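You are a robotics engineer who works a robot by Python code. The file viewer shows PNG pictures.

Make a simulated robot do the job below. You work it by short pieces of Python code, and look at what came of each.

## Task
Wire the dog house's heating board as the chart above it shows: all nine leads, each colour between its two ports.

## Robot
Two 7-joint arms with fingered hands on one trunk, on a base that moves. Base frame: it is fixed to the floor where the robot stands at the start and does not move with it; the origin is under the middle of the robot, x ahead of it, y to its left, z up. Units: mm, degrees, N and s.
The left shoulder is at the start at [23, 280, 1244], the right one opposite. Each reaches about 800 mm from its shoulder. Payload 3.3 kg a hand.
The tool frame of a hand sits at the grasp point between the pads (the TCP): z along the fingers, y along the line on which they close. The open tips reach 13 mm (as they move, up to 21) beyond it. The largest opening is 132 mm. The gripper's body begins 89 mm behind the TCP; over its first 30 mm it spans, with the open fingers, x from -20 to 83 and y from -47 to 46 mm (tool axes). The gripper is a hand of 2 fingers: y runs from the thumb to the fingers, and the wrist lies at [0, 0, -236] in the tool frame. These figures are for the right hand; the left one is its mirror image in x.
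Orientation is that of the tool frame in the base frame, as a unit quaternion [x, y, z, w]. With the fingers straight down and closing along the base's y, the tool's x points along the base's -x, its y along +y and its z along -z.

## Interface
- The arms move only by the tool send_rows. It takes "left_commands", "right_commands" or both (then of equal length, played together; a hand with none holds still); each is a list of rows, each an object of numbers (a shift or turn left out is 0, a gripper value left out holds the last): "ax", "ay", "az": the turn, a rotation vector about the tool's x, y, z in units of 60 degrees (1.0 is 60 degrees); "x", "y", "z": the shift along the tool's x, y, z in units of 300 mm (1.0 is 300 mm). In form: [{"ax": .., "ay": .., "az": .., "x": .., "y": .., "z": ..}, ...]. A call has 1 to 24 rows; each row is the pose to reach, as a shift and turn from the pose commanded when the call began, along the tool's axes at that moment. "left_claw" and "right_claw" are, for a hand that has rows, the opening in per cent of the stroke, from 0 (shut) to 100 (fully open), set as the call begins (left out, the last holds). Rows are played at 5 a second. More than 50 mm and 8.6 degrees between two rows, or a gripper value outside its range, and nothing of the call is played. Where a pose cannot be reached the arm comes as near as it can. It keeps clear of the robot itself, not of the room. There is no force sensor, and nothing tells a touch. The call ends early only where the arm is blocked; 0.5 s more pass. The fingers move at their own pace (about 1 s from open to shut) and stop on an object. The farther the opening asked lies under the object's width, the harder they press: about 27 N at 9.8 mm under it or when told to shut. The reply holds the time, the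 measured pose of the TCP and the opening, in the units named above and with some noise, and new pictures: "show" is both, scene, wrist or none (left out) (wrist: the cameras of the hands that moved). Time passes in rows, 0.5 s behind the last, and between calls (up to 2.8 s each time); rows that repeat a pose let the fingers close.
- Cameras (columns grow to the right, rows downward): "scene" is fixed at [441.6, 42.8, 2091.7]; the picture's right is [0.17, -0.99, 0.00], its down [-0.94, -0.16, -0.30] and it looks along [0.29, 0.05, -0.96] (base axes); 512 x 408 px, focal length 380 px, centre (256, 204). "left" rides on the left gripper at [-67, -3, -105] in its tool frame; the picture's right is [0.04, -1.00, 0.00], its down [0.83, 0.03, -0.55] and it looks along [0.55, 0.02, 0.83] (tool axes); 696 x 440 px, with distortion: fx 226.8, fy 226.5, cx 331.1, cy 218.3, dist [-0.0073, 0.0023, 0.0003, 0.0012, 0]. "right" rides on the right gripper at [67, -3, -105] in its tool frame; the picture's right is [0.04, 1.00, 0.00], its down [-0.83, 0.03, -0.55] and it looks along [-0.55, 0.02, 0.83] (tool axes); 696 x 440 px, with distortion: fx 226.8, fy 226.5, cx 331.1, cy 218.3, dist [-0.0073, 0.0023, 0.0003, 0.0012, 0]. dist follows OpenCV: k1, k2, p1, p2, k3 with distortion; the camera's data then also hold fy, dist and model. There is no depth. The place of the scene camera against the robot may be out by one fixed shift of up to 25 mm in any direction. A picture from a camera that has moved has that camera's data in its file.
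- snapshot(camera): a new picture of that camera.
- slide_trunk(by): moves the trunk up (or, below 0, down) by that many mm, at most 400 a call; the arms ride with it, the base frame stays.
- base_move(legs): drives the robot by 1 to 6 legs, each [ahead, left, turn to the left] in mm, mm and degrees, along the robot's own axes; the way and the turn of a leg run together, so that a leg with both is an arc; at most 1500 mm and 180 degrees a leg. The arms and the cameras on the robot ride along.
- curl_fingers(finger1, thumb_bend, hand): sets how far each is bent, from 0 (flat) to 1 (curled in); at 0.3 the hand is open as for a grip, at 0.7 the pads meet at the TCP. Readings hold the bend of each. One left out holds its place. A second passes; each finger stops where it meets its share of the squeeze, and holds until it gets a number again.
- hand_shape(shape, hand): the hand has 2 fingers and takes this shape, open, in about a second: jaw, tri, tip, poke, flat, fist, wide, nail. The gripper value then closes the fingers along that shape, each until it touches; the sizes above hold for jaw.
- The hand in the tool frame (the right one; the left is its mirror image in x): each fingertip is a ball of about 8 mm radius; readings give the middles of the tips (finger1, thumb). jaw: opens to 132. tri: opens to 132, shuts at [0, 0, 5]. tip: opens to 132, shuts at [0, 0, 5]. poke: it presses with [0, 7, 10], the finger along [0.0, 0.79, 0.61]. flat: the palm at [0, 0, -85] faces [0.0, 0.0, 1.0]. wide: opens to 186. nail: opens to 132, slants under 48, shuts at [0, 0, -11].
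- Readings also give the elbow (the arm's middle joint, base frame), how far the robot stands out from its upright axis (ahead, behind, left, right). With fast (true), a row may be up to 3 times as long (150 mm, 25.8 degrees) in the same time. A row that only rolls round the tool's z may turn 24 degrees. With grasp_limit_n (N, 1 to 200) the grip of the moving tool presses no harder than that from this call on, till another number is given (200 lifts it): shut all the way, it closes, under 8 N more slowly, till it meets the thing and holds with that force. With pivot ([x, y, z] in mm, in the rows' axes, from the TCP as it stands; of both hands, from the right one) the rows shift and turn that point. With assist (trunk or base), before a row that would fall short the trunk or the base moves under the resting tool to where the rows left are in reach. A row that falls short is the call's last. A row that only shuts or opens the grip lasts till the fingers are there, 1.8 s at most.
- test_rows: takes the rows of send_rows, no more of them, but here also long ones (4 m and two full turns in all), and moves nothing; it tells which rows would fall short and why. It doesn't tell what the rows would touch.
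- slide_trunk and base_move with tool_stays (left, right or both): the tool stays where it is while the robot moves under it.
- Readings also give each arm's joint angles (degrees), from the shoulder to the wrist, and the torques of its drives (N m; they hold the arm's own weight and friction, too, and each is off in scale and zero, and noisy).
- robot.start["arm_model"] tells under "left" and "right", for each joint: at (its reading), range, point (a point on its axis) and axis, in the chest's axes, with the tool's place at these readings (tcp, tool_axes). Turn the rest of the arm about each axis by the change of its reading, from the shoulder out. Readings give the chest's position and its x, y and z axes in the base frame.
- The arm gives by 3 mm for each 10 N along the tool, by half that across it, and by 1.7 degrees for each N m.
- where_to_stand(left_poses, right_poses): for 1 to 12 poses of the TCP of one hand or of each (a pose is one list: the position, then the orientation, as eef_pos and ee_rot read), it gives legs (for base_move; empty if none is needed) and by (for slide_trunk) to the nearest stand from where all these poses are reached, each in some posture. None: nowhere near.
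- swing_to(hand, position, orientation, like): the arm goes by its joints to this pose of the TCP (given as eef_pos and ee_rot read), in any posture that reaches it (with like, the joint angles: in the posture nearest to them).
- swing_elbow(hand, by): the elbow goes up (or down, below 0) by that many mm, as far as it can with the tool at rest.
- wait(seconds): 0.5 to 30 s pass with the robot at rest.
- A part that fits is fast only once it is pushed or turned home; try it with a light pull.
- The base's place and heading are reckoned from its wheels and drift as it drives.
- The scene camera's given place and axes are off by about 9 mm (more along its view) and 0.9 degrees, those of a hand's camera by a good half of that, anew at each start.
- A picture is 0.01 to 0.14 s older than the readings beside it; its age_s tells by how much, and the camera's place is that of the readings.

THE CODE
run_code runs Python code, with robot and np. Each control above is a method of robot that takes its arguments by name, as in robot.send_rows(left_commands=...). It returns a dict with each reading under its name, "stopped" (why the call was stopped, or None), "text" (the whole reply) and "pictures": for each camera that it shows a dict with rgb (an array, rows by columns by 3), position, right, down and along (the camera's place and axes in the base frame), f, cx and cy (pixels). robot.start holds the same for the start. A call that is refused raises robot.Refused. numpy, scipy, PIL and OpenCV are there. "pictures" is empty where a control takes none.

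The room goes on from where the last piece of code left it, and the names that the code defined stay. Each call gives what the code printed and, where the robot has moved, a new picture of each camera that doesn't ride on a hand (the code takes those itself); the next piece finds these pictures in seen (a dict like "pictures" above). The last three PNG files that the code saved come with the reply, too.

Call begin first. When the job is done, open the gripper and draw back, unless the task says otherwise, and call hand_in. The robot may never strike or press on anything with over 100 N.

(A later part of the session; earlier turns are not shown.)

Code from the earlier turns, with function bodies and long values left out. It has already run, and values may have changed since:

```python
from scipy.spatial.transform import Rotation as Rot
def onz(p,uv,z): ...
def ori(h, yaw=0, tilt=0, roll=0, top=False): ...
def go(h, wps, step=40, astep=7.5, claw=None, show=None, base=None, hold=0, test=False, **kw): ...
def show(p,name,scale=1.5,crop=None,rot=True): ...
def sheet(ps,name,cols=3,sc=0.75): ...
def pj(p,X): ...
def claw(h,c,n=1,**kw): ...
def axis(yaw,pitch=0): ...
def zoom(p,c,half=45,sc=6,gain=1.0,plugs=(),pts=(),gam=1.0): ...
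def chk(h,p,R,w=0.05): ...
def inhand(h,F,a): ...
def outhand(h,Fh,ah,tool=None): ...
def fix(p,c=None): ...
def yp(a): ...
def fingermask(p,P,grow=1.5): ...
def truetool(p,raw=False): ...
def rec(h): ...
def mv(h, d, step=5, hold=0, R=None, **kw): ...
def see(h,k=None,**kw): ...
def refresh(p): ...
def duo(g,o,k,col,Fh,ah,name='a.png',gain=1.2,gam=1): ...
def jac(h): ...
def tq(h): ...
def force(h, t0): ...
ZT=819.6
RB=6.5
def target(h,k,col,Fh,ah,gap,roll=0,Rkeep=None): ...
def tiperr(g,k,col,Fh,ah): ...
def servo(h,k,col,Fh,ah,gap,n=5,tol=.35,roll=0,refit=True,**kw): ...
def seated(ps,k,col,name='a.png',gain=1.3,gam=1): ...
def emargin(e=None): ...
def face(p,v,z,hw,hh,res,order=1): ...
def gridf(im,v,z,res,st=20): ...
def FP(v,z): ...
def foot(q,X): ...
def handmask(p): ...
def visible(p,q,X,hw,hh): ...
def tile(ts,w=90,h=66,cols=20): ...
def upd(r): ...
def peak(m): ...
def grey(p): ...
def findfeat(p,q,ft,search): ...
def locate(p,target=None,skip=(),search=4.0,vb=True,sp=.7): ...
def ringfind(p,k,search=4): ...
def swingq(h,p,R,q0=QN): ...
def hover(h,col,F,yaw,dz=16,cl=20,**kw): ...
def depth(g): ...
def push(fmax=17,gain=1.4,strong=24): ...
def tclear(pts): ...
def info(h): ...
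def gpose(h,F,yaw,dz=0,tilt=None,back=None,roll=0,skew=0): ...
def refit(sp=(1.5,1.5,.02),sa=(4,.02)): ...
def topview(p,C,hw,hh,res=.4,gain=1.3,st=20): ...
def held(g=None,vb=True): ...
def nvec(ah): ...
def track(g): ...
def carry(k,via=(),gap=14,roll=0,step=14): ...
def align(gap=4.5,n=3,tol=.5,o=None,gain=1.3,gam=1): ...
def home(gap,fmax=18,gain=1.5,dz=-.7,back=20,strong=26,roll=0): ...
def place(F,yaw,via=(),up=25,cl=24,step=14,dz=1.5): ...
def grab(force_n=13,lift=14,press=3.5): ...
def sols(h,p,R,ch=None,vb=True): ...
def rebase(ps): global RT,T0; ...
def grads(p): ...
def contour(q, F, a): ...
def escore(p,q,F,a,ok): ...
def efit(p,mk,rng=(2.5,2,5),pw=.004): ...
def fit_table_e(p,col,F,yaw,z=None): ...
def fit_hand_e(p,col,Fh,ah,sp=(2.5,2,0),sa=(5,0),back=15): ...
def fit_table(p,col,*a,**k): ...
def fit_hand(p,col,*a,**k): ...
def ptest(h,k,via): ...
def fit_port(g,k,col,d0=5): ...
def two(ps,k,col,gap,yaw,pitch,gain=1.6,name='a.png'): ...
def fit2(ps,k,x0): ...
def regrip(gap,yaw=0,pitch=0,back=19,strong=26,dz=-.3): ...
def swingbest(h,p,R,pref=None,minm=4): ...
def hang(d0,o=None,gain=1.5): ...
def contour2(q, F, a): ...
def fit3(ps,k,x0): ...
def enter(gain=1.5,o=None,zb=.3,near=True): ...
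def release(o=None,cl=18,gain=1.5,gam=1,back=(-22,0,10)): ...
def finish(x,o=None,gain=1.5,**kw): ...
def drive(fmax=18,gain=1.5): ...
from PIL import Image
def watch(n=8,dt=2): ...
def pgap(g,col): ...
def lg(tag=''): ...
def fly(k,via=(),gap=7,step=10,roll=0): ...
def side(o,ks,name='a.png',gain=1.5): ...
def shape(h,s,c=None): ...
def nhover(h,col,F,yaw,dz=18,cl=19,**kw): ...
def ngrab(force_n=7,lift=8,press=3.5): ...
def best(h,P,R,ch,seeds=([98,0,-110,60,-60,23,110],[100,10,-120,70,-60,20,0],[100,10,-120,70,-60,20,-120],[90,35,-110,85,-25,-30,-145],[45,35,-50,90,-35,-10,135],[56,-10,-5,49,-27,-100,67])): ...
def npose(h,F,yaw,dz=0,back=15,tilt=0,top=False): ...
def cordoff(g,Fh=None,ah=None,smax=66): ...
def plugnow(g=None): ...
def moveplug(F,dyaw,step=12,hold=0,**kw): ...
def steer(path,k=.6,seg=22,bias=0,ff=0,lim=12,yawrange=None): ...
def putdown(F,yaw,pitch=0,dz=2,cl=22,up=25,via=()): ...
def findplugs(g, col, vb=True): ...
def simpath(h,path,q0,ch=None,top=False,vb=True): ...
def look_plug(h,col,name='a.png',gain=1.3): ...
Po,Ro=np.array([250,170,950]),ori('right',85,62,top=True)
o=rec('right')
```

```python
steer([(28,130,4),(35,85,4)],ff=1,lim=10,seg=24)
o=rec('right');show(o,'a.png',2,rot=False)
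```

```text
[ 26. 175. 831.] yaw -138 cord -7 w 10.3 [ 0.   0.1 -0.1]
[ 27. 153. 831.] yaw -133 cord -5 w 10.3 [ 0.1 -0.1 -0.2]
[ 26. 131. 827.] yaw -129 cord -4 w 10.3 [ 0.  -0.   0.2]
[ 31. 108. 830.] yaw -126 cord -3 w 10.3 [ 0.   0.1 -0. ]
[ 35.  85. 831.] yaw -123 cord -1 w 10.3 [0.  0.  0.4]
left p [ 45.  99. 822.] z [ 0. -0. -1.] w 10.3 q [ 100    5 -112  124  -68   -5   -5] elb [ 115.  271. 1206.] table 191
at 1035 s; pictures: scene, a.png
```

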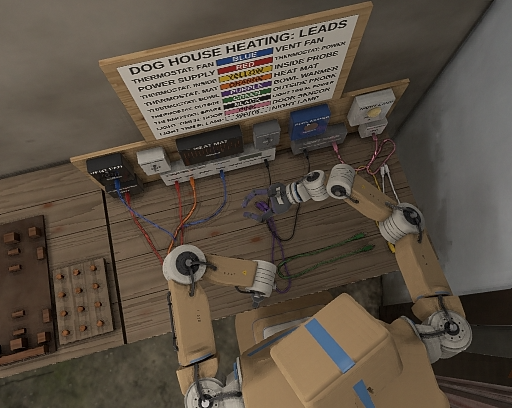

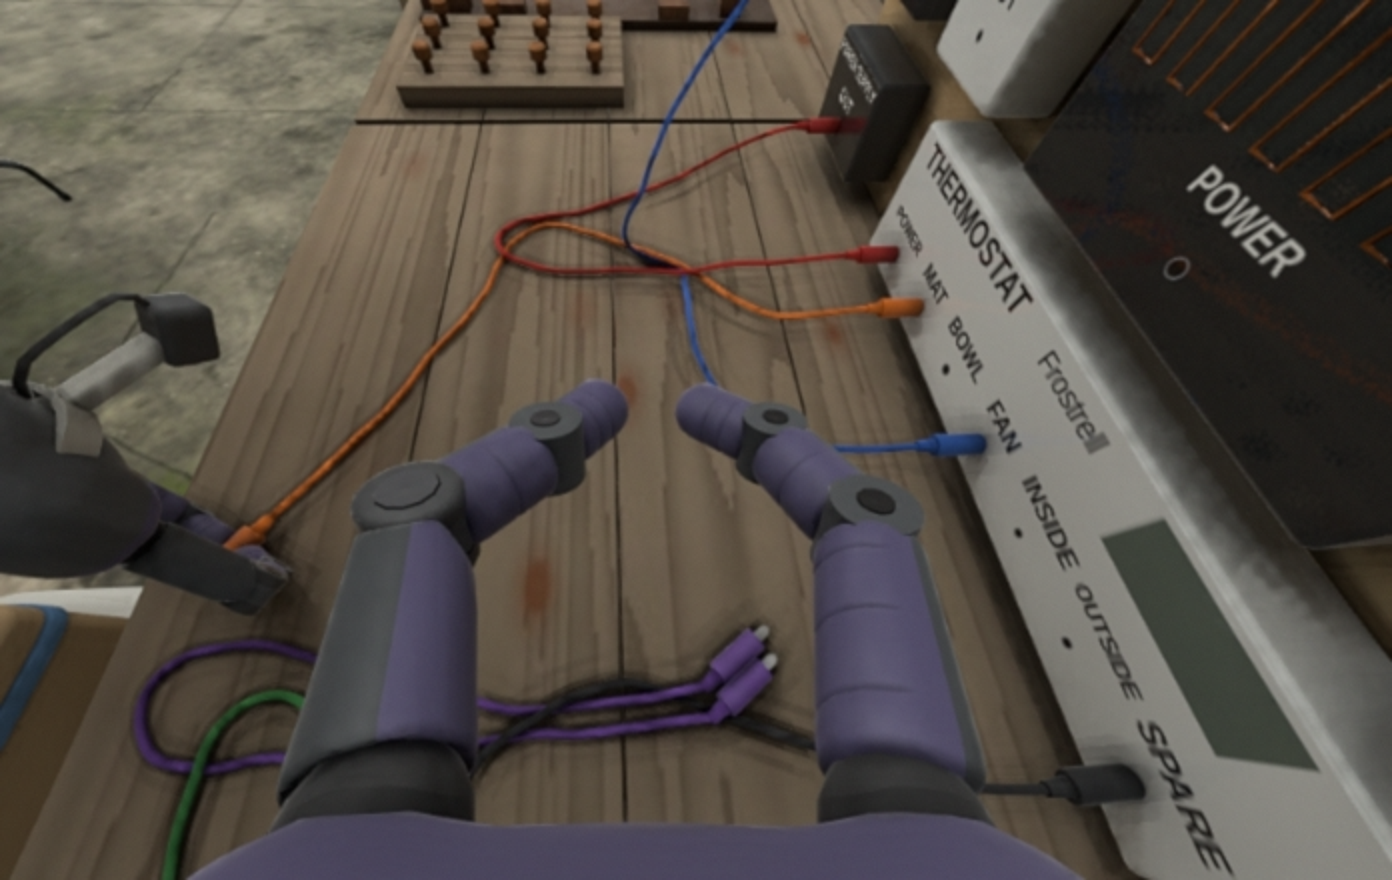

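```python
steer([(60,130,6),(75,165,4)],ff=0,lim=10,seg=24)
Fp,yp_=plugnow();putdown(Fp[:2],yp_,dz=1.5,up=70)
mv('right',[0,-130,40],step=25);go('right',(np.array([290,-150,1020]),ori('right',50,60,top=True)),step=30);info('right')
shape('left','jaw',0)
Pp=np.array([335,20,890]);print(sols('left',Pp,ori('left',-55,40,top=True)))
```

```text
[ 43. 102. 832.] yaw -123 cord 2 w 10.3 [ 0.1  0.  -0. ]
[ 52. 113. 830.] yaw -124 cord 3 w 10.3 [-0.  -0.  -0.1]
[ 59. 130. 834.] yaw -125 cord 3 w 10.3 [-0.2 -0.1  0.1]
[ 68. 149. 830.] yaw -127 cord 4 w 10.3 [-0.1 -0.1 -0.1]
[ 75. 167. 830.] yaw -128 cord 4 w 10.3 [ 0.2 -0.2 -0.8]
left p [ 84. 180. 821.] z [-0.   -0.01 -1.  ] w 10.3 q [ 104   23 -117  126  -65   -4  -28] elb [ 104.  362. 1214.] table 194 
left p [ 86. 176. 818.] z [-0. -0. -1.] w 10.3 q [ 103   22 -117  125  -66   -4  -28] elb [  98.  360. 1210.] table 191 
  held t=1039 w=10.3 [-0.04 -0.02 -0.18] [[-0.3, 10.5, -12.4], [-0.7, -12.5, -11.0]]
right p [ 289. -152. 1019.] z [ 0.55  0.66 -0.5 ] w 12.6 q [ 58  43 -35 111 -65 -13 173] elb [  -1. -472. 1063.] table 190 wall 42
   [ 102.   16. -122.   82.  -24.    2. -161.] elb [ 110.  327. 1207.] margin 11 table 203 
   [ 59.   8. -33.  70. -75. -39. 150.] elb [  81.  296. 1033.] margin 9 table 158 
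   [ 68.  16. -54.  73. -66. -24. 161.] elb [  93.  325. 1068.] margin 11 table 193 
[(array([ 102.08,   16.3 , -121.51,   82.3 ,  -23.91,    1.84, -161.19]), array([ 109.73,  326.6 , 1206.79]), np.float64(10.809603449397713)), (array([ 59.12,   8.36, -33.03,  69.84, -75.07, -38.68, 149.85]), array([  81.21,  296.45, 1033.46]), np.float64(8.933472916749267)), (array([ 67.59,  15.56, -54.32,  73.25, -65.96, -24.49, 161.16]), array([  93.28,  324.88, 1067.79]), np.float64(10.841378031330777))]
at 1052 s; pictures: scene
```

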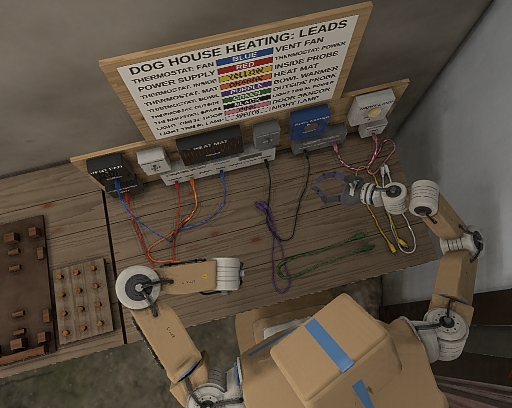

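```python
mv('right',[15,35,0],step=20);info('right')
claw('left',45,1)
swingq('left',Pp,ori('left',-50,38,top=True),[102,16,-122,82,-24,2,-161]);info('left')
g=see('left');show(g,'a.png',2,rot=False)
Image.fromarray(topview(g,(325,10),60,50,.12,1.4,10).astype(np.uint8)).save('b.png')
```

```text
right p [ 305. -113. 1016.] z [ 0.55  0.66 -0.5 ] w 12.6 q [ 61  36 -39 106 -64 -18 172] elb [  25. -442. 1062.] table 187 wall 82
plan [ 103.   14. -121.   83.  -28.   -1. -155.] 0.0 [ 111.  317. 1212.] 17
left p [336.  21. 889.] z [ 0.39 -0.48 -0.79] w 60.1 q [ 103   14 -121   84  -28   -2 -154] elb [ 108.  319. 1216.] table 211 
left p [336.  21. 889.] z [ 0.39 -0.48 -0.79] w 60.1 q [ 103   14 -121   84  -28   -2 -154] elb [ 108.  319. 1216.] table 211 
no fix
at 1059 s; pictures: scene, a.png, b.png
```

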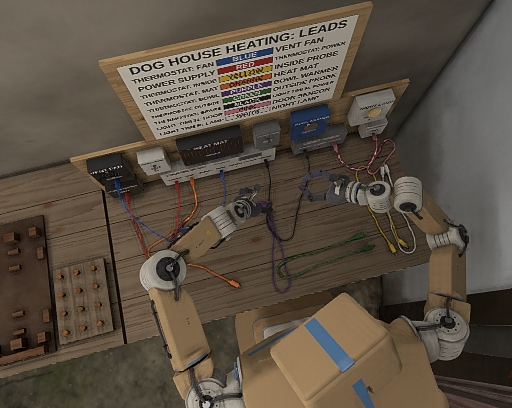

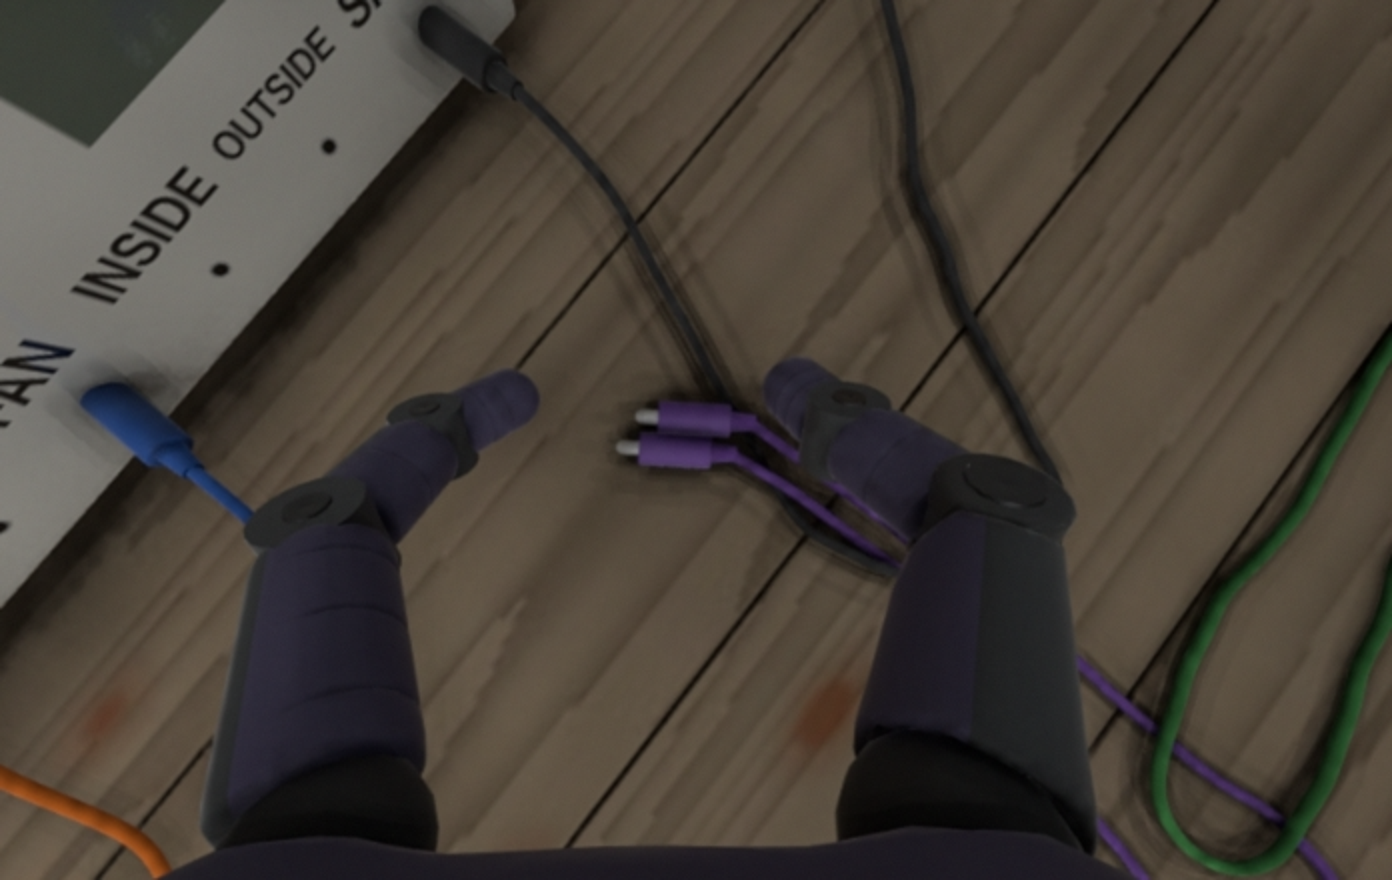

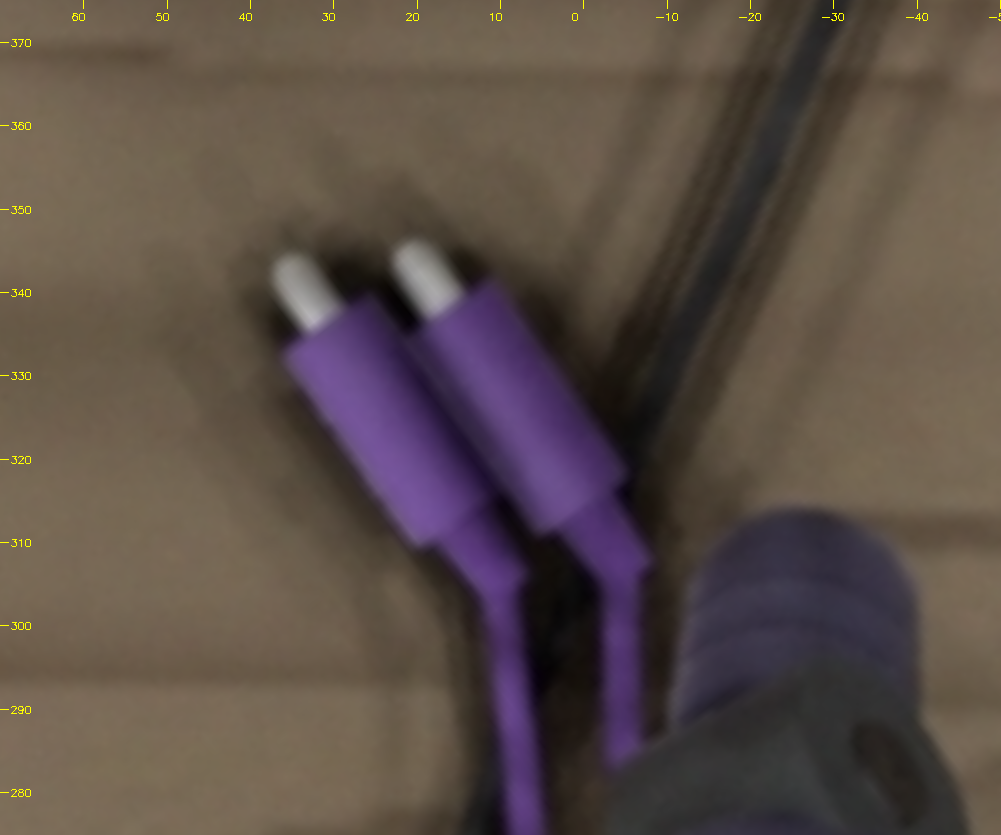

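```python
ps=[rec('left'),rec('right')]
for p in ps:locate(p,search=9,sp=5)
print([p['n'] for p in ps])
rebase(ps)
g=see('left')
q=fix(g);G=onz(q,np.array([680,434])/2,ZT+RB+1);print(G)
```

```text
left loc [0.13 5.71 0.68] [ 0.07  0.12 -0.2 ] n 7 rms 0.12 []
right loc [1.09 4.5  0.21] [ 0.12 -0.02 -0.28] n 15 rms 0.07 []
[7, 15]
left loc [0.13 5.71 0.68] [ 0.07  0.12 -0.2 ] n 7 rms 0.12 []
right loc [1.09 4.5  0.21] [ 0.12 -0.02 -0.28] n 15 rms 0.07 []
rebase 0.2608555709623812 [0.37 3.28 0.  ]
left loc [-0.09  0.4   0.59] [ 0.03  0.06 -0.08] n 7 rms 0.11 []
[326.56  21.61 827.1 ]
at 1059 s; pictures: none, as the robot has not moved
```

```python
Rg=ori('left',-53,36,top=True);n35=np.array([-.57,.82,0])
Bc=np.array([327.5,21.5,ZT+28])
go('left',(Bc+[0,0,15]-4.8*Rg[:,2],Rg),base=truetool(g),claw=0,step=12,hold=4,grasp_limit_n=5)
g=see('left',vb=False);go('left',(Bc-4.8*Rg[:,2],Rg),base=truetool(g),step=8,hold=1)
t0=tq('left');ims=[]
def ballnow(g):tp,tR=truetool(g);return tp+4.8*tR[:,2]-[0,0,ZT]
for i in range(8):
    mv('left',[0,0,-1.5]);f=force('left',t0)
    if f[2]<-2.5:break
g=see('left',vb=False);print(i,f,ballnow(g));ims.append(zoom(g,np.array([325,210]),70,4,1.5))
for d,dz in [(5,-1.5),(5,-3),(5,-3.5),(10,-1),(15,0),(12,0)]:
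    mv('left',n35*d+[0,0,dz]);f=force('left',t0);g=see('left',vb=False);print(f,ballnow(g));ims.append(zoom(g,np.array([325,210]),70,4,1.5))
    if f[2]<-14:break
mv('left',[0,0,45],step=12,hold=1);claw('left',45,3,grasp_limit_n=13);g=see('left',vb=False);findplugs(g,'purple');show(g,'b.png',1.5,rot=False)
sheet(ims,'a.png',4,.8)
```

```text
5 [-0.51  0.48 -3.86] [325.43  22.9   20.16]
[-2.21  2.05 -7.61] [323.87  24.65  19.86]
[ -3.43   3.33 -12.02] [322.11  27.13  20.09]
[ -1.72   3.26 -18.93] [318.6   31.24  18.78]
purple [335.3  30.  826.1] 16.3 res 0.27 80
purple [341.2  20.3 826.1] 29.3 res 0.30 84
at 1070 s; pictures: scene, b.png, a.png
```

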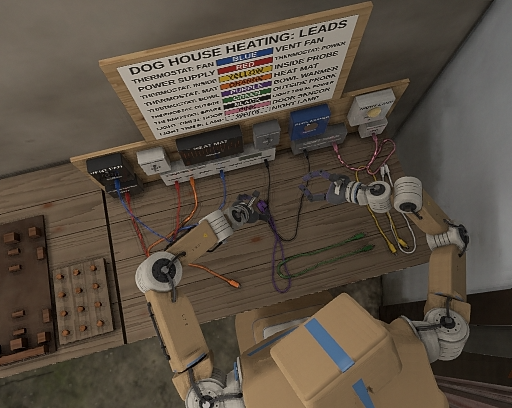

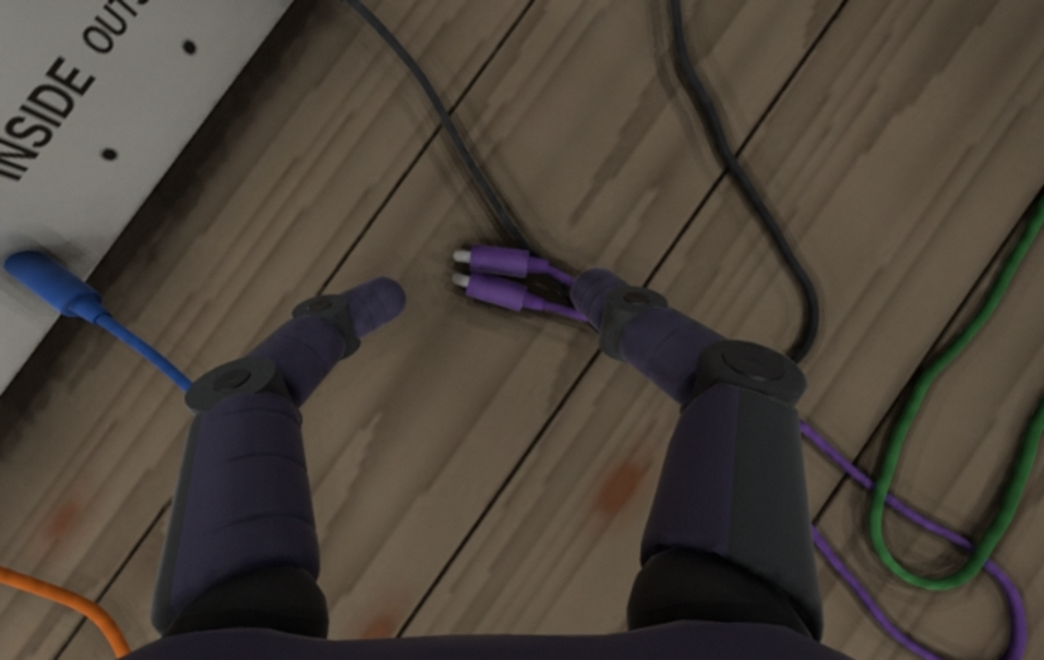

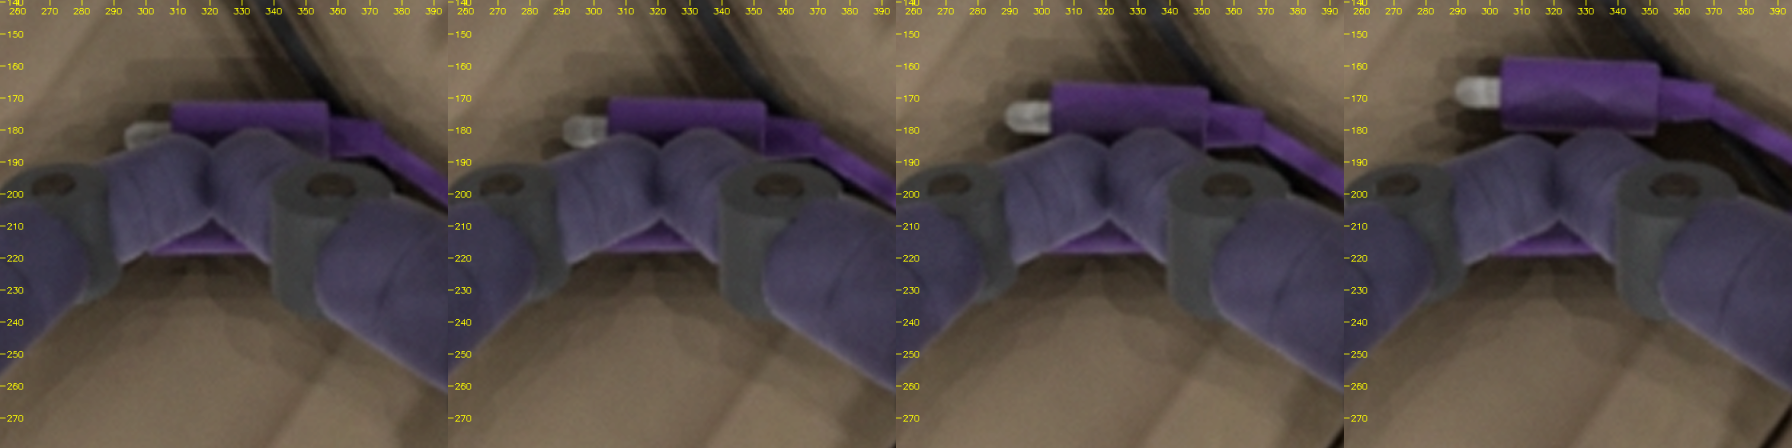

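```python
q=fix(g);C1=onz(q,np.array([497,292])/1.5,ZT+RB);print(C1)
Rg=ori('left',-58,36,top=True);nn=np.array([-.35,.94,0])
Bc=np.array([C1[0]+1,C1[1],ZT+28])-5*nn
go('left',(Bc+[0,0,15]-4.8*Rg[:,2],Rg),base=truetool(g),claw=0,step=12,hold=4,grasp_limit_n=5)
g=see('left',vb=False);go('left',(Bc-4.8*Rg[:,2],Rg),base=truetool(g),step=8,hold=1)
t0=tq('left');ims=[]
for i in range(8):
    mv('left',[0,0,-1.5]);f=force('left',t0)
    if f[2]<-4:break
g=see('left',vb=False);print(i,f,ballnow(g));ims.append(zoom(g,np.array([325,210]),70,4,1.5))
for d in [8,10,14,16]:
    mv('left',nn*d+[0,0,np.clip(-(6+f[2])*.25,-1.5,1.5)]);f=force('left',t0);g=see('left',vb=False);print(f,ballnow(g));ims.append(zoom(g,np.array([325,210]),70,4,1.5))
    if f[2]<-14:break
mv('left',[0,0,45],step=8,hold=1);claw('left',45,3,grasp_limit_n=13);g=see('left',vb=False);findplugs(g,'purple');show(g,'b.png',1.5,rot=False)
sheet(ims,'a.png',5,.7)
```

```text
[320.9  27.2 826.1]
6 [ 0.72  0.33 -7.84] [324.08  21.05  19.41]
[-2.42  3.06 -4.54] [320.56  27.41  21.02]
[-2.17  3.28 -4.74] [316.69  36.99  19.51]
[ 0.47 -0.5  -4.09] [311.73  52.09  18.49]
[-0.17 -0.47 -0.79] [305.67  67.13  16.77]
purple [342.5  14.3 826.1] -8.8 res 0.37 339
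at 1083 s; pictures: scene, b.png, a.png
```

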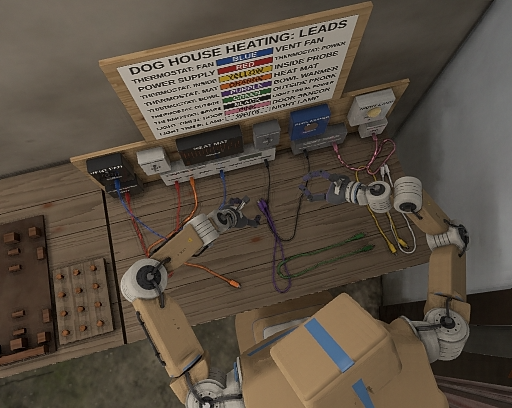

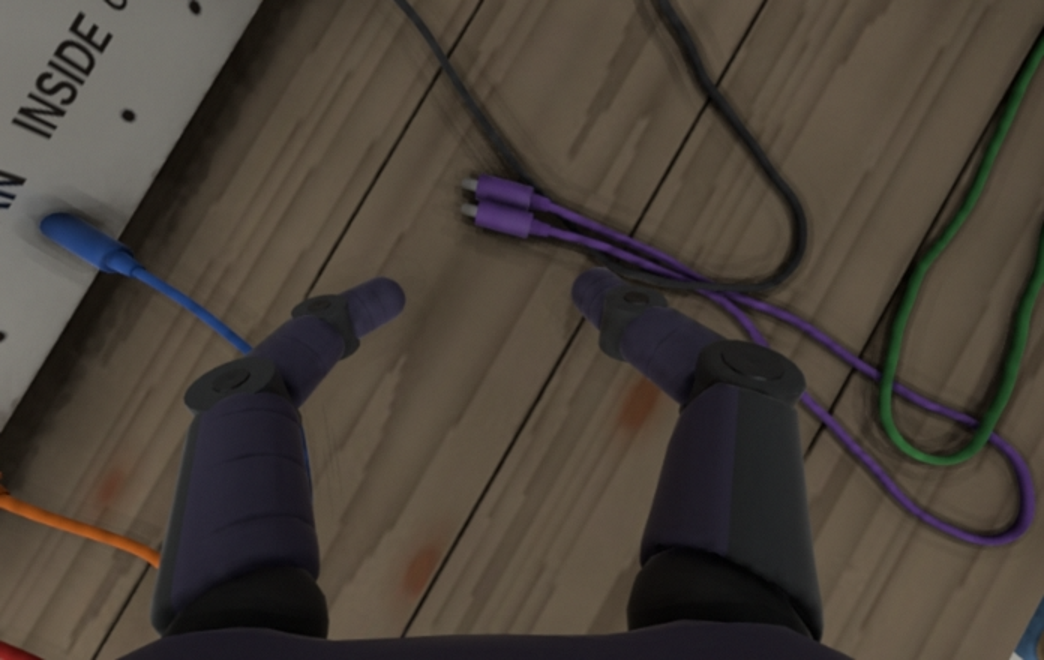

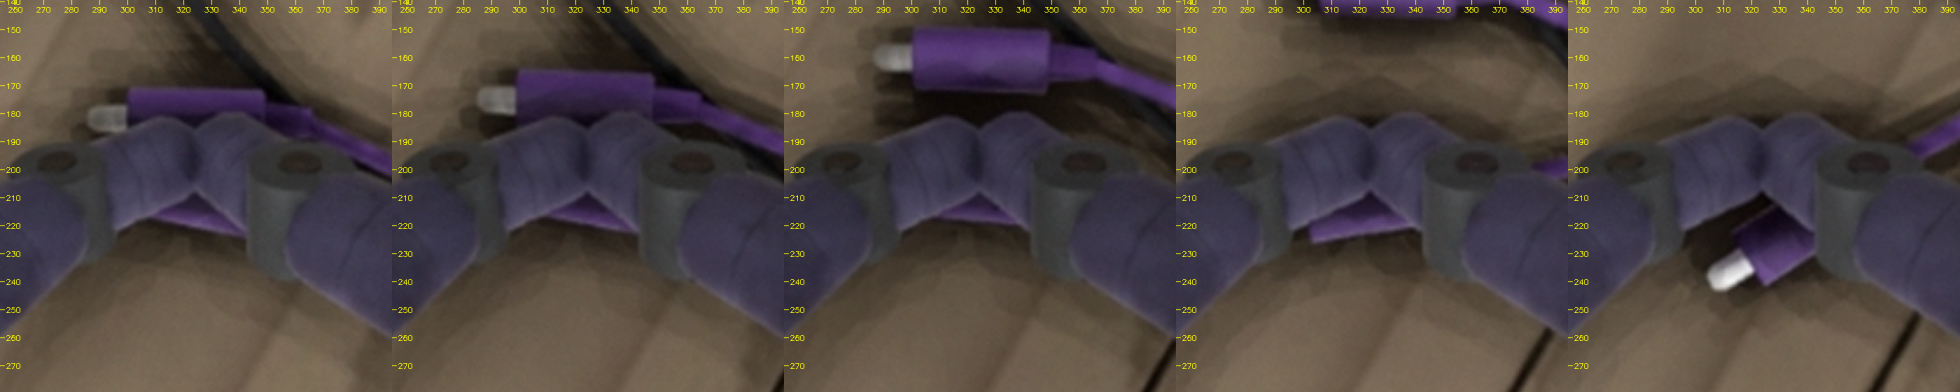

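```python
q=fix(g);A_=onz(q,np.array([476,213])/1.5,ZT+RB);B_=onz(q,np.array([530,225])/1.5,ZT+RB);yw=np.degrees(np.arctan2(*(A_-B_)[[1,0]]));print(A_,B_,yw)
a=axis(yw);Rg=ori('left',yw-90+5,30,top=True)
Bc=(A_+B_)/2;Bc[2]=ZT+30
go('left',(Bc+[0,0,15]-4.8*Rg[:,2],Rg),base=truetool(g),claw=0,step=12,hold=4,grasp_limit_n=5)
g=see('left',vb=False);print(g['n']);go('left',(Bc-4.8*Rg[:,2],Rg),base=truetool(g),step=8,hold=1)
g=see('left',vb=False);print(ballnow(g),Bc);show(g,'b.png',1.5,rot=False)
Image.fromarray(np.asarray(zoom(g,np.array([325,205]),60,6,1.5,[],[np.r_[ballnow(g)[:2],ZT+13]])).astype(np.uint8)).save('a.png');info('left')
```

```text
[338.13  28.57 826.1 ] [310.47  20.33 826.1 ] 16.60146454697924
2
[324.77  23.98  30.74] [324.3   24.45 849.6 ]
left p [324.  27. 854.] z [ 0.18 -0.46 -0.87] w 0.0 q [ 101    8 -127   69  -28   19 -172] elb [ 112.  293. 1204.] table 194
at 1086 s; pictures: scene, b.png, a.png
```

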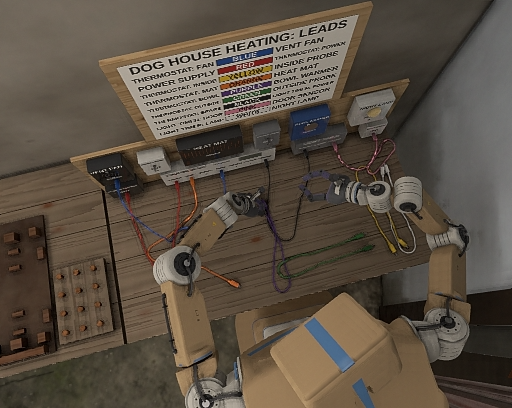

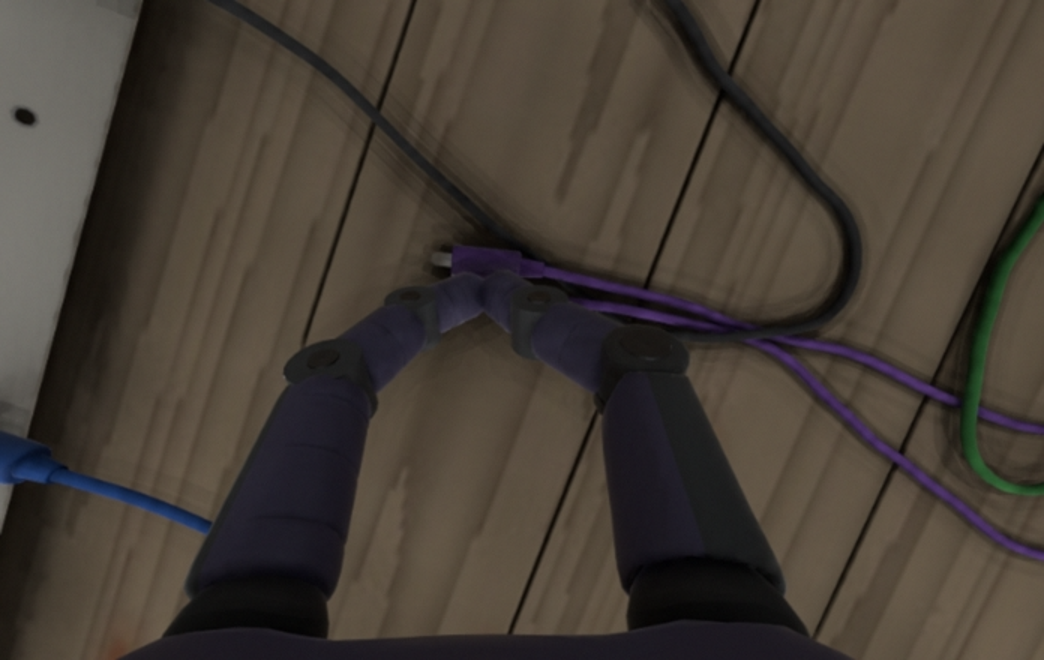

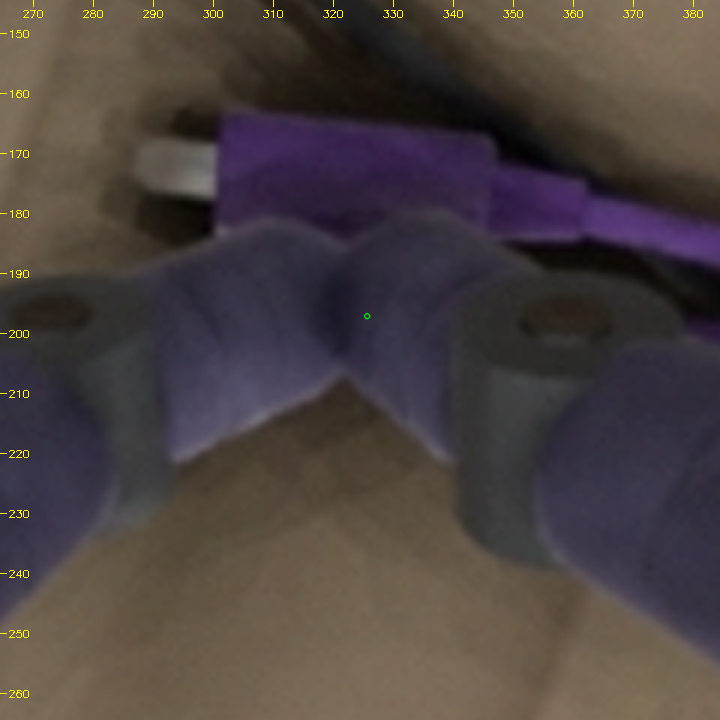

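```python
mv('left',[0,0,0],R=Rot.from_euler('z',7,degrees=True).as_matrix(),hold=1)
t0=tq('left');ims=[];a=axis(24)
for i in range(9):
    mv('left',[0,0,-1.5]);f=force('left',t0)
    if f[2]<-3.5:break
g=see('left',vb=False);print(i,f,ballnow(g));ims.append(zoom(g,np.array([325,210]),70,4,1.5))
for d in [8,12,17,18]:
    r=mv('left',a*d+[0,0,np.clip(-(5+f[2])*.2,-.7,1)]);f=force('left',t0);g=see('left',vb=False);print(f,ballnow(g));ims.append(zoom(g,np.array([325,210]),70,4,1.5))
    if f[2]<-14 or r.get('stopped'):break
mv('left',[0,0,45],step=8,hold=1);claw('left',45,3,grasp_limit_n=13);g=see('left',vb=False);findplugs(g,'purple');show(g,'b.png',1.5,rot=False)
sheet(ims,'a.png',5,.7);info('left')
```

```text
4 [-0.28 -1.25 -6.51] [324.79  23.45  23.44]
[ 1.04 -0.88 -3.47] [331.71  27.58  23.54]
[ 1.12 -0.36 -3.86] [341.69  33.4   22.99]
[ 0.46  0.15 -0.54] [358.37  39.2   23.15]
[0.36 0.37 0.04] [375.08  47.26  21.38]
left p [373.  50. 892.] z [ 0.24 -0.43 -0.87] w 59.0 q [ 104    6 -127   57  -30   27 -169] elb [ 111.  279. 1212.] table 232
at 1096 s; pictures: scene, b.png, a.png
```

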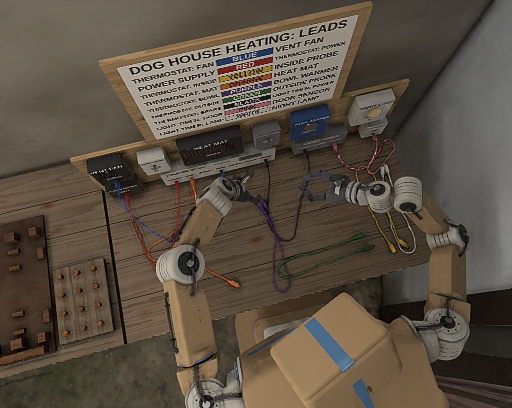

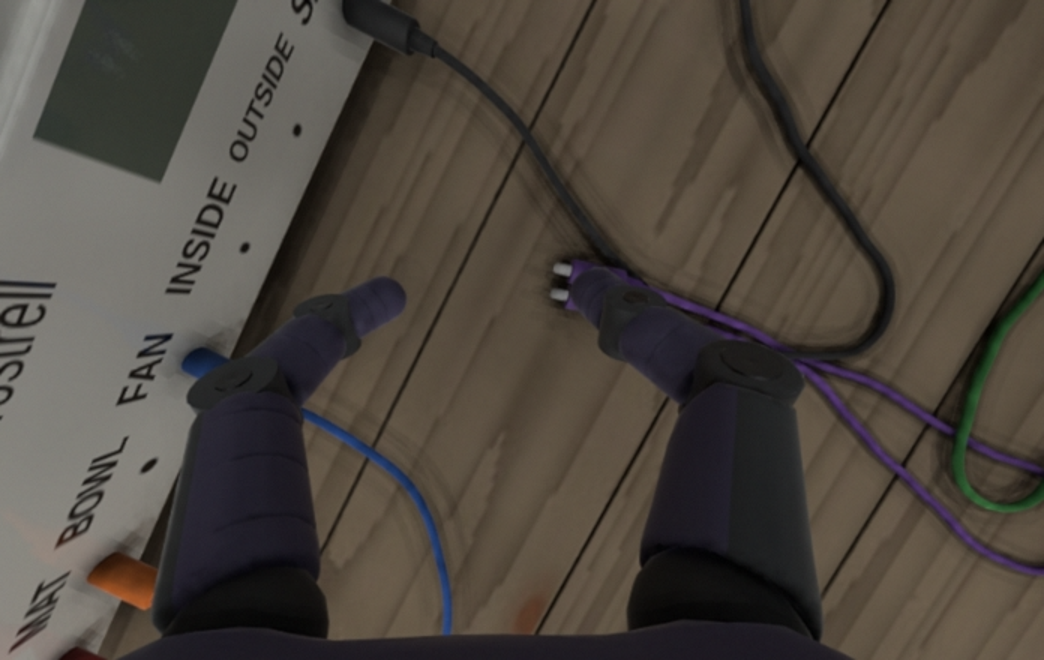

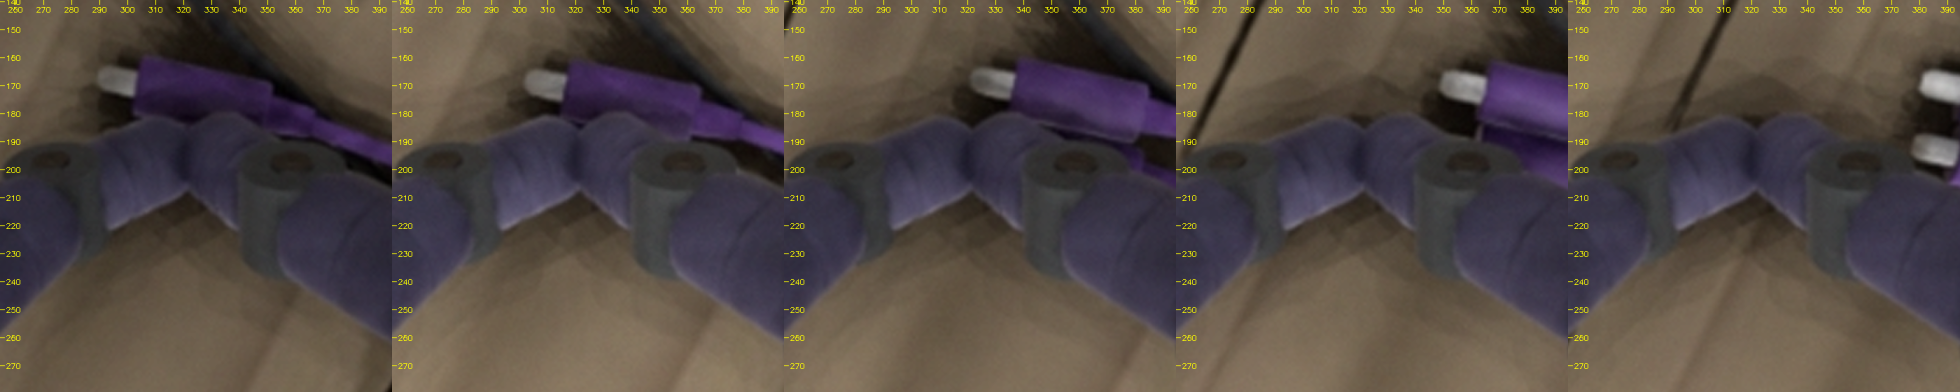

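```python
Rg=ori('left',-68,68,top=True);Bc=np.array([324.5,24.5,ZT+30])
sols('left',Bc+[0,0,50],Rg)
claw('left',30,1)
swingq('left',Bc+[0,0,50],Rg,[42,25,-47,75,-38,5,135]);info('left')
g=see('left',vb=False);print(g['n']);Image.fromarray(topview(g,(325,20),45,40,.1,1.4,10).astype(np.uint8)).save('a.png')
```

```text
[  94.   22. -144.   80.   31.    9. -172.] elb [ 102.  367. 1161.] margin 0 table 120 
   [ 43.  17. -25.  73. -60.  -7. 121.] elb [ 31. 347. 978.] margin 24 table 103 
   [ 50.  26. -46.  77. -45.   3. 133.] elb [  40.  382. 1004.] margin 39 table 120 
   [ 58.  31. -65.  80. -31.   9. 144.] elb [  51.  402. 1035.] margin 28 table 120 
plan [ 48.  24. -43.  76. -48.   2. 131.] 0.0 [ 39. 377. 999.] 36
left p [325.  26. 899.] z [ 0.34 -0.86 -0.37] w 39.4 q [ 48  24 -40  78 -50   0 131] elb [ 35. 378. 994.] table 118 
left p [325.  26. 899.] z [ 0.34 -0.86 -0.37] w 39.4 q [ 48  24 -40  78 -50   0 131] elb [ 35. 378. 994.] table 118 
11
at 1103 s; pictures: scene, a.png
```

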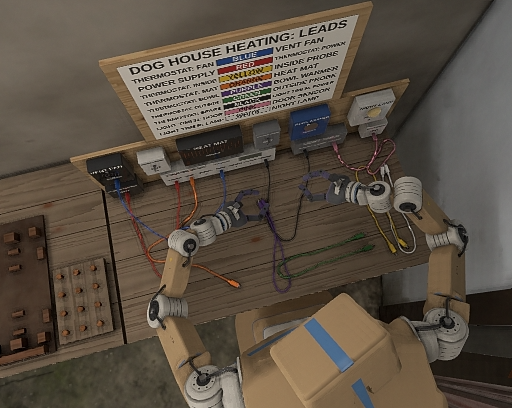

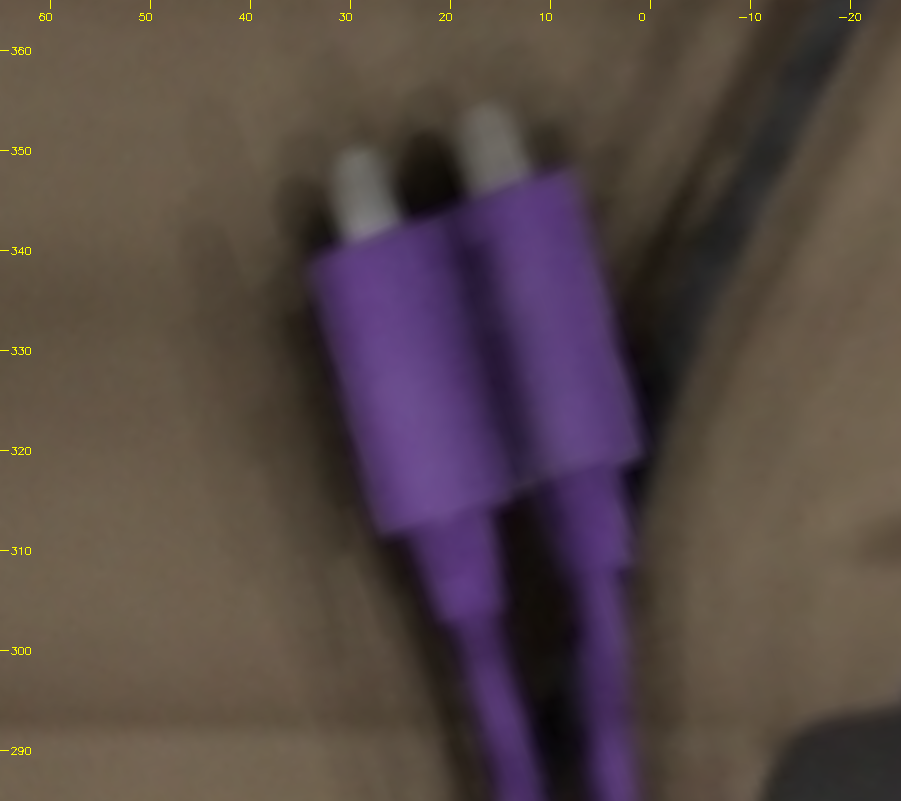

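```python
Rg=ori('left',-73,72,top=True);Bc=np.array([326,24.5,ZT+28])
go('left',(Bc+[0,0,15]-4.8*Rg[:,2],Rg),base=truetool(g),claw=0,step=12,hold=4,grasp_limit_n=5)
g=see('left',vb=False);print(g['n']);go('left',(Bc-4.8*Rg[:,2],Rg),base=truetool(g),step=8,hold=1);info('left')
t0=tq('left');ims=[];a=axis(18)
for i in range(9):
    mv('left',[0,0,-1.5]);f=force('left',t0)
    if f[2]<-3.5:break
g=see('left',vb=False);print(i,f,ballnow(g));ims.append(zoom(g,np.array([325,200]),70,4,1.5))
for d in [8,12,15,17]:
    r=mv('left',a*d+[0,0,np.clip(-(5+f[2])*.2,-.7,1)]);f=force('left',t0);g=see('left',vb=False);print(f,ballnow(g));ims.append(zoom(g,np.array([325,200]),70,4,1.5))
    if f[2]<-14 or r.get('stopped'):break
mv('left',[0,0,45],step=8,hold=1);claw('left',45,3,grasp_limit_n=13);g=see('left',vb=False);findplugs(g,'purple');show(g,'b.png',1.5,rot=False)
sheet(ims,'a.png',5,.7);info('left')
```

```text
7
left p [325.  28. 849.] z [ 0.28 -0.91 -0.31] w 0.1 q [ 49  20 -45  58 -48  17 116] elb [ 40. 361. 990.] table 55 
5 [-0.72  1.57 -3.62] [325.44  24.38  20.86]
[ 2.21  0.9  -5.63] [332.35  25.49  20.36]
[ 1.67  1.13 -4.64] [345.61  29.84  19.75]
[-0.37  2.68 -3.18] [359.39  35.42  18.99]
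[-0.51  2.26 -0.45] [377.75  40.71  18.47]
purple [338.4  12.5 826.1] 59.1 res 0.49 34
purple [365.4  48.7 826.1] 21.0 res 0.27 101
left p [373.  42. 885.] z [ 0.28 -0.91 -0.31] w 59.4 q [ 64  15 -49  34 -55  26 110] elb [  84.  330. 1048.] table 94
at 1117 s; pictures: scene, b.png, a.png
```

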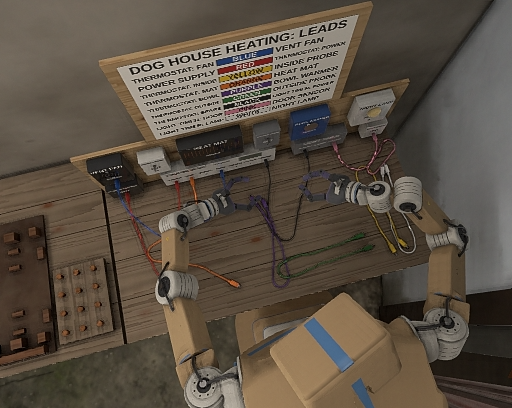

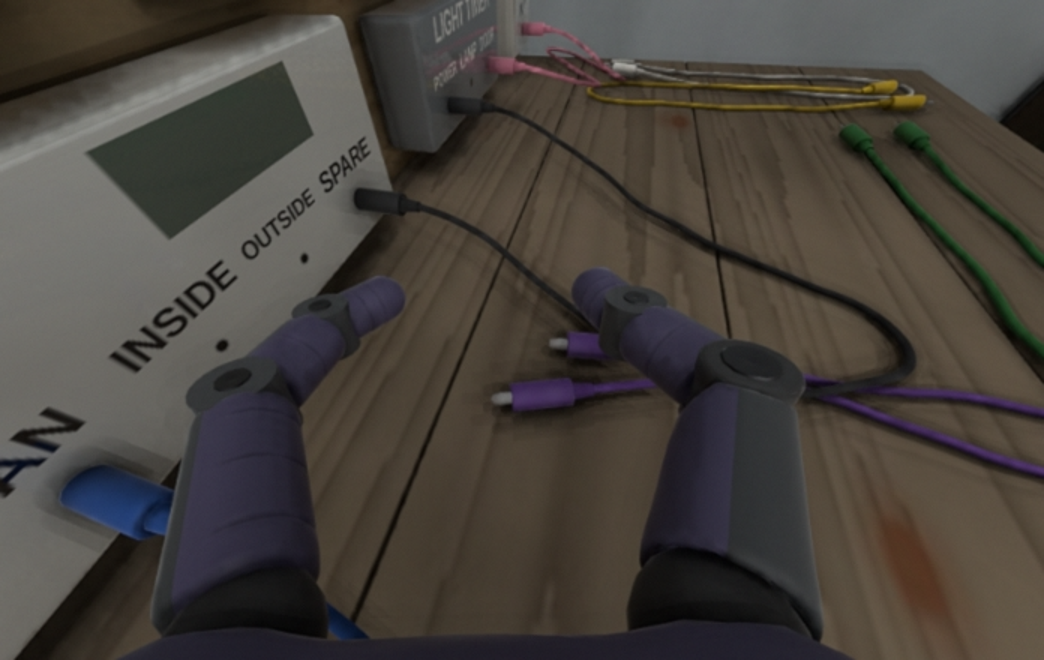

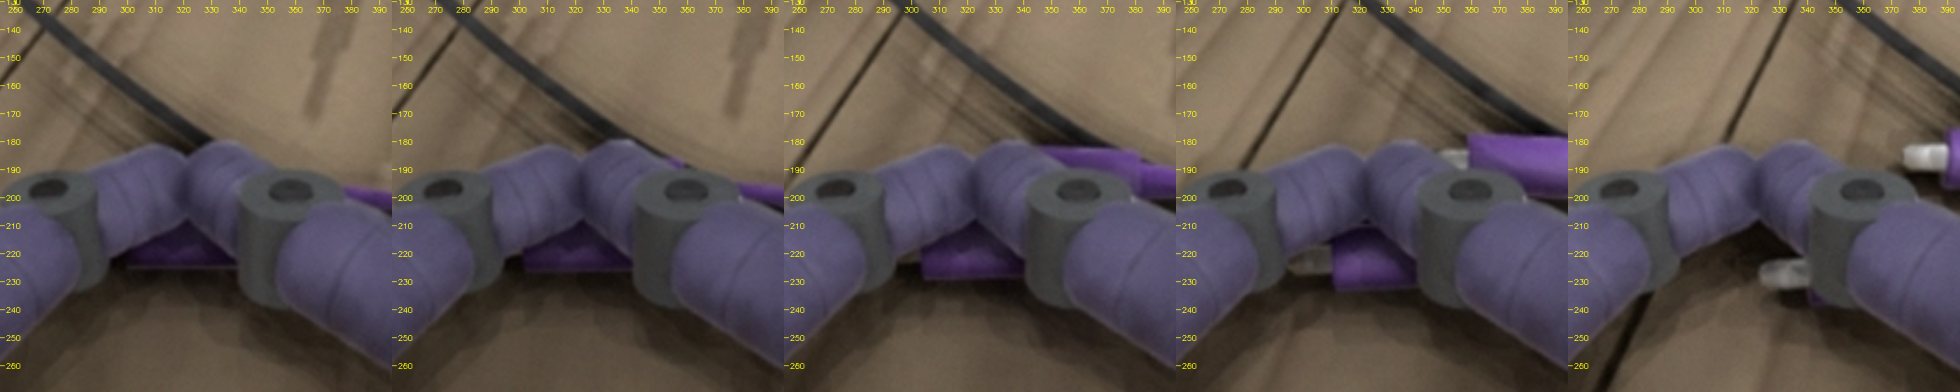

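```python
F,yaw=np.array([365.4,48.7,826.1]),21
for t in (0,15,25):
    print('nail tilt',t);sols('left',*npose('left',F,yaw,0,back=10,tilt=t))
print('jaw64');sols('left',*gpose('left',F,yaw,0,back=10))
print('jaw64 further');sols('left',*gpose('left',F+25*axis(25),25,0))
print('path');sols('left',*gpose('left',(330,170,826),60,10));sols('left',*npose('left',(320,190),70,10,back=10,tilt=20))
```

```text
nail tilt 0
nail tilt 15
   [ 69. -19. -25.  22. -23. -78. -15.] elb [  80.  167. 1087.] margin 4 table 179 
nail tilt 25
   [ 67. -15. -42.  32. -45. -75.  14.] elb [  80.  180. 1072.] margin 8 table 165 
jaw64
   [  64.  -10.  -93.   56.  -32.  -86. -135.] elb [  69.  194. 1037.] margin 13 table 66 
   [ 54. -13. -97.  51.  47. -82. 153.] elb [ 36. 184. 994.] margin 10 table 42 
   [  70.  -19. -101.   44.  -59.  -75. -105.] elb [  65.  154. 1065.] margin 4 table 67 
   [ 49. -18. -89.  43.  61. -73. 136.] elb [ 15. 160. 984.] margin 5 table 33 
jaw64 further
   [  65.  -14.  -93.   47.  -27.  -84. -139.] elb [  64.  175. 1041.] margin 9 table 66 
   [ 54. -17. -93.  41.  40. -80. 159.] elb [  33.  165. 1001.] margin 6 table 49 
   [  69.  -21.  -98.   37.  -47.  -75. -117.] elb [  59.  146. 1062.] margin 2 table 67 
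path
   [  60.  -17.  -76.   35.  -18. -106. -139.] elb [  54.  163. 1034.] margin 6 table 76 
   [  64.   -8.  -11.   36.  -69. -105.   62.] elb [  88.  227. 1057.] margin 10 table 182 
   [  53.   -7.  -16.   55.  -36. -109.   32.] elb [  64.  230. 1011.] margin 6 table 136 
   [  94.  -16. -140.   31.  -74.   27.  122.] elb [  95.  174. 1156.] margin 7 table 183
at 1117 s; pictures: none, as the robot has not moved
```

```python
for P_,y_,t_ in [((300,-220,1030),0,45),((330,-200,1000),20,64),((330,-200,1050),0,64)]:
    print(P_);sols('right',np.array(P_,float),ori('right',y_,t_,top=True))
```

```text
(300, -220, 1030)
   [ 127.   29. -115.  116.  -66.  -21.  -96.] elb [  31. -403. 1311.] margin 18 table 329 wall 124
   [  41.   -2.  -12.  119.   -5. -114.  105.] elb [  13. -268.  960.] margin 1 table 85 wall 251
   [  44.    6.  -22.  119.   14. -114.   99.] elb [  20. -306.  969.] margin 1 table 94 wall 216
(330, -200, 1000)
   [ 100.   51. -108.  120.  -22.  -42. -157.] elb [   6. -493. 1187.] margin 15 table 236 wall 24
   [ 38.  23. -10. 117. -72. -55. 172.] elb [ -13. -392.  967.] margin 0 table 92 wall 117
   [  80.   52.  -81.  119.  -33.  -43. -164.] elb [  -1. -497. 1130.] margin 8 table 236 wall 17
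   [ -58.  140.   39.  120.   -4.  -40. -146.] elb [  18. -457. 1266.] margin 7 table 236 wall 64
(330, -200, 1050)
   [ 122.   23. -117.  120.  -67.  -47.  -87.] elb [  52. -378. 1294.] margin 17 table 286 wall 156
   [ 38.   9. -20. 122. -21. -92. 132.] elb [  -4. -320.  948.] margin 22 table 73 wall 193
   [ 40.  15. -31. 122.   1. -92. 122.] elb [   0. -346.  959.] margin 22 table 84 wall 168
at 1117 s; pictures: none, as the robot has not moved
```

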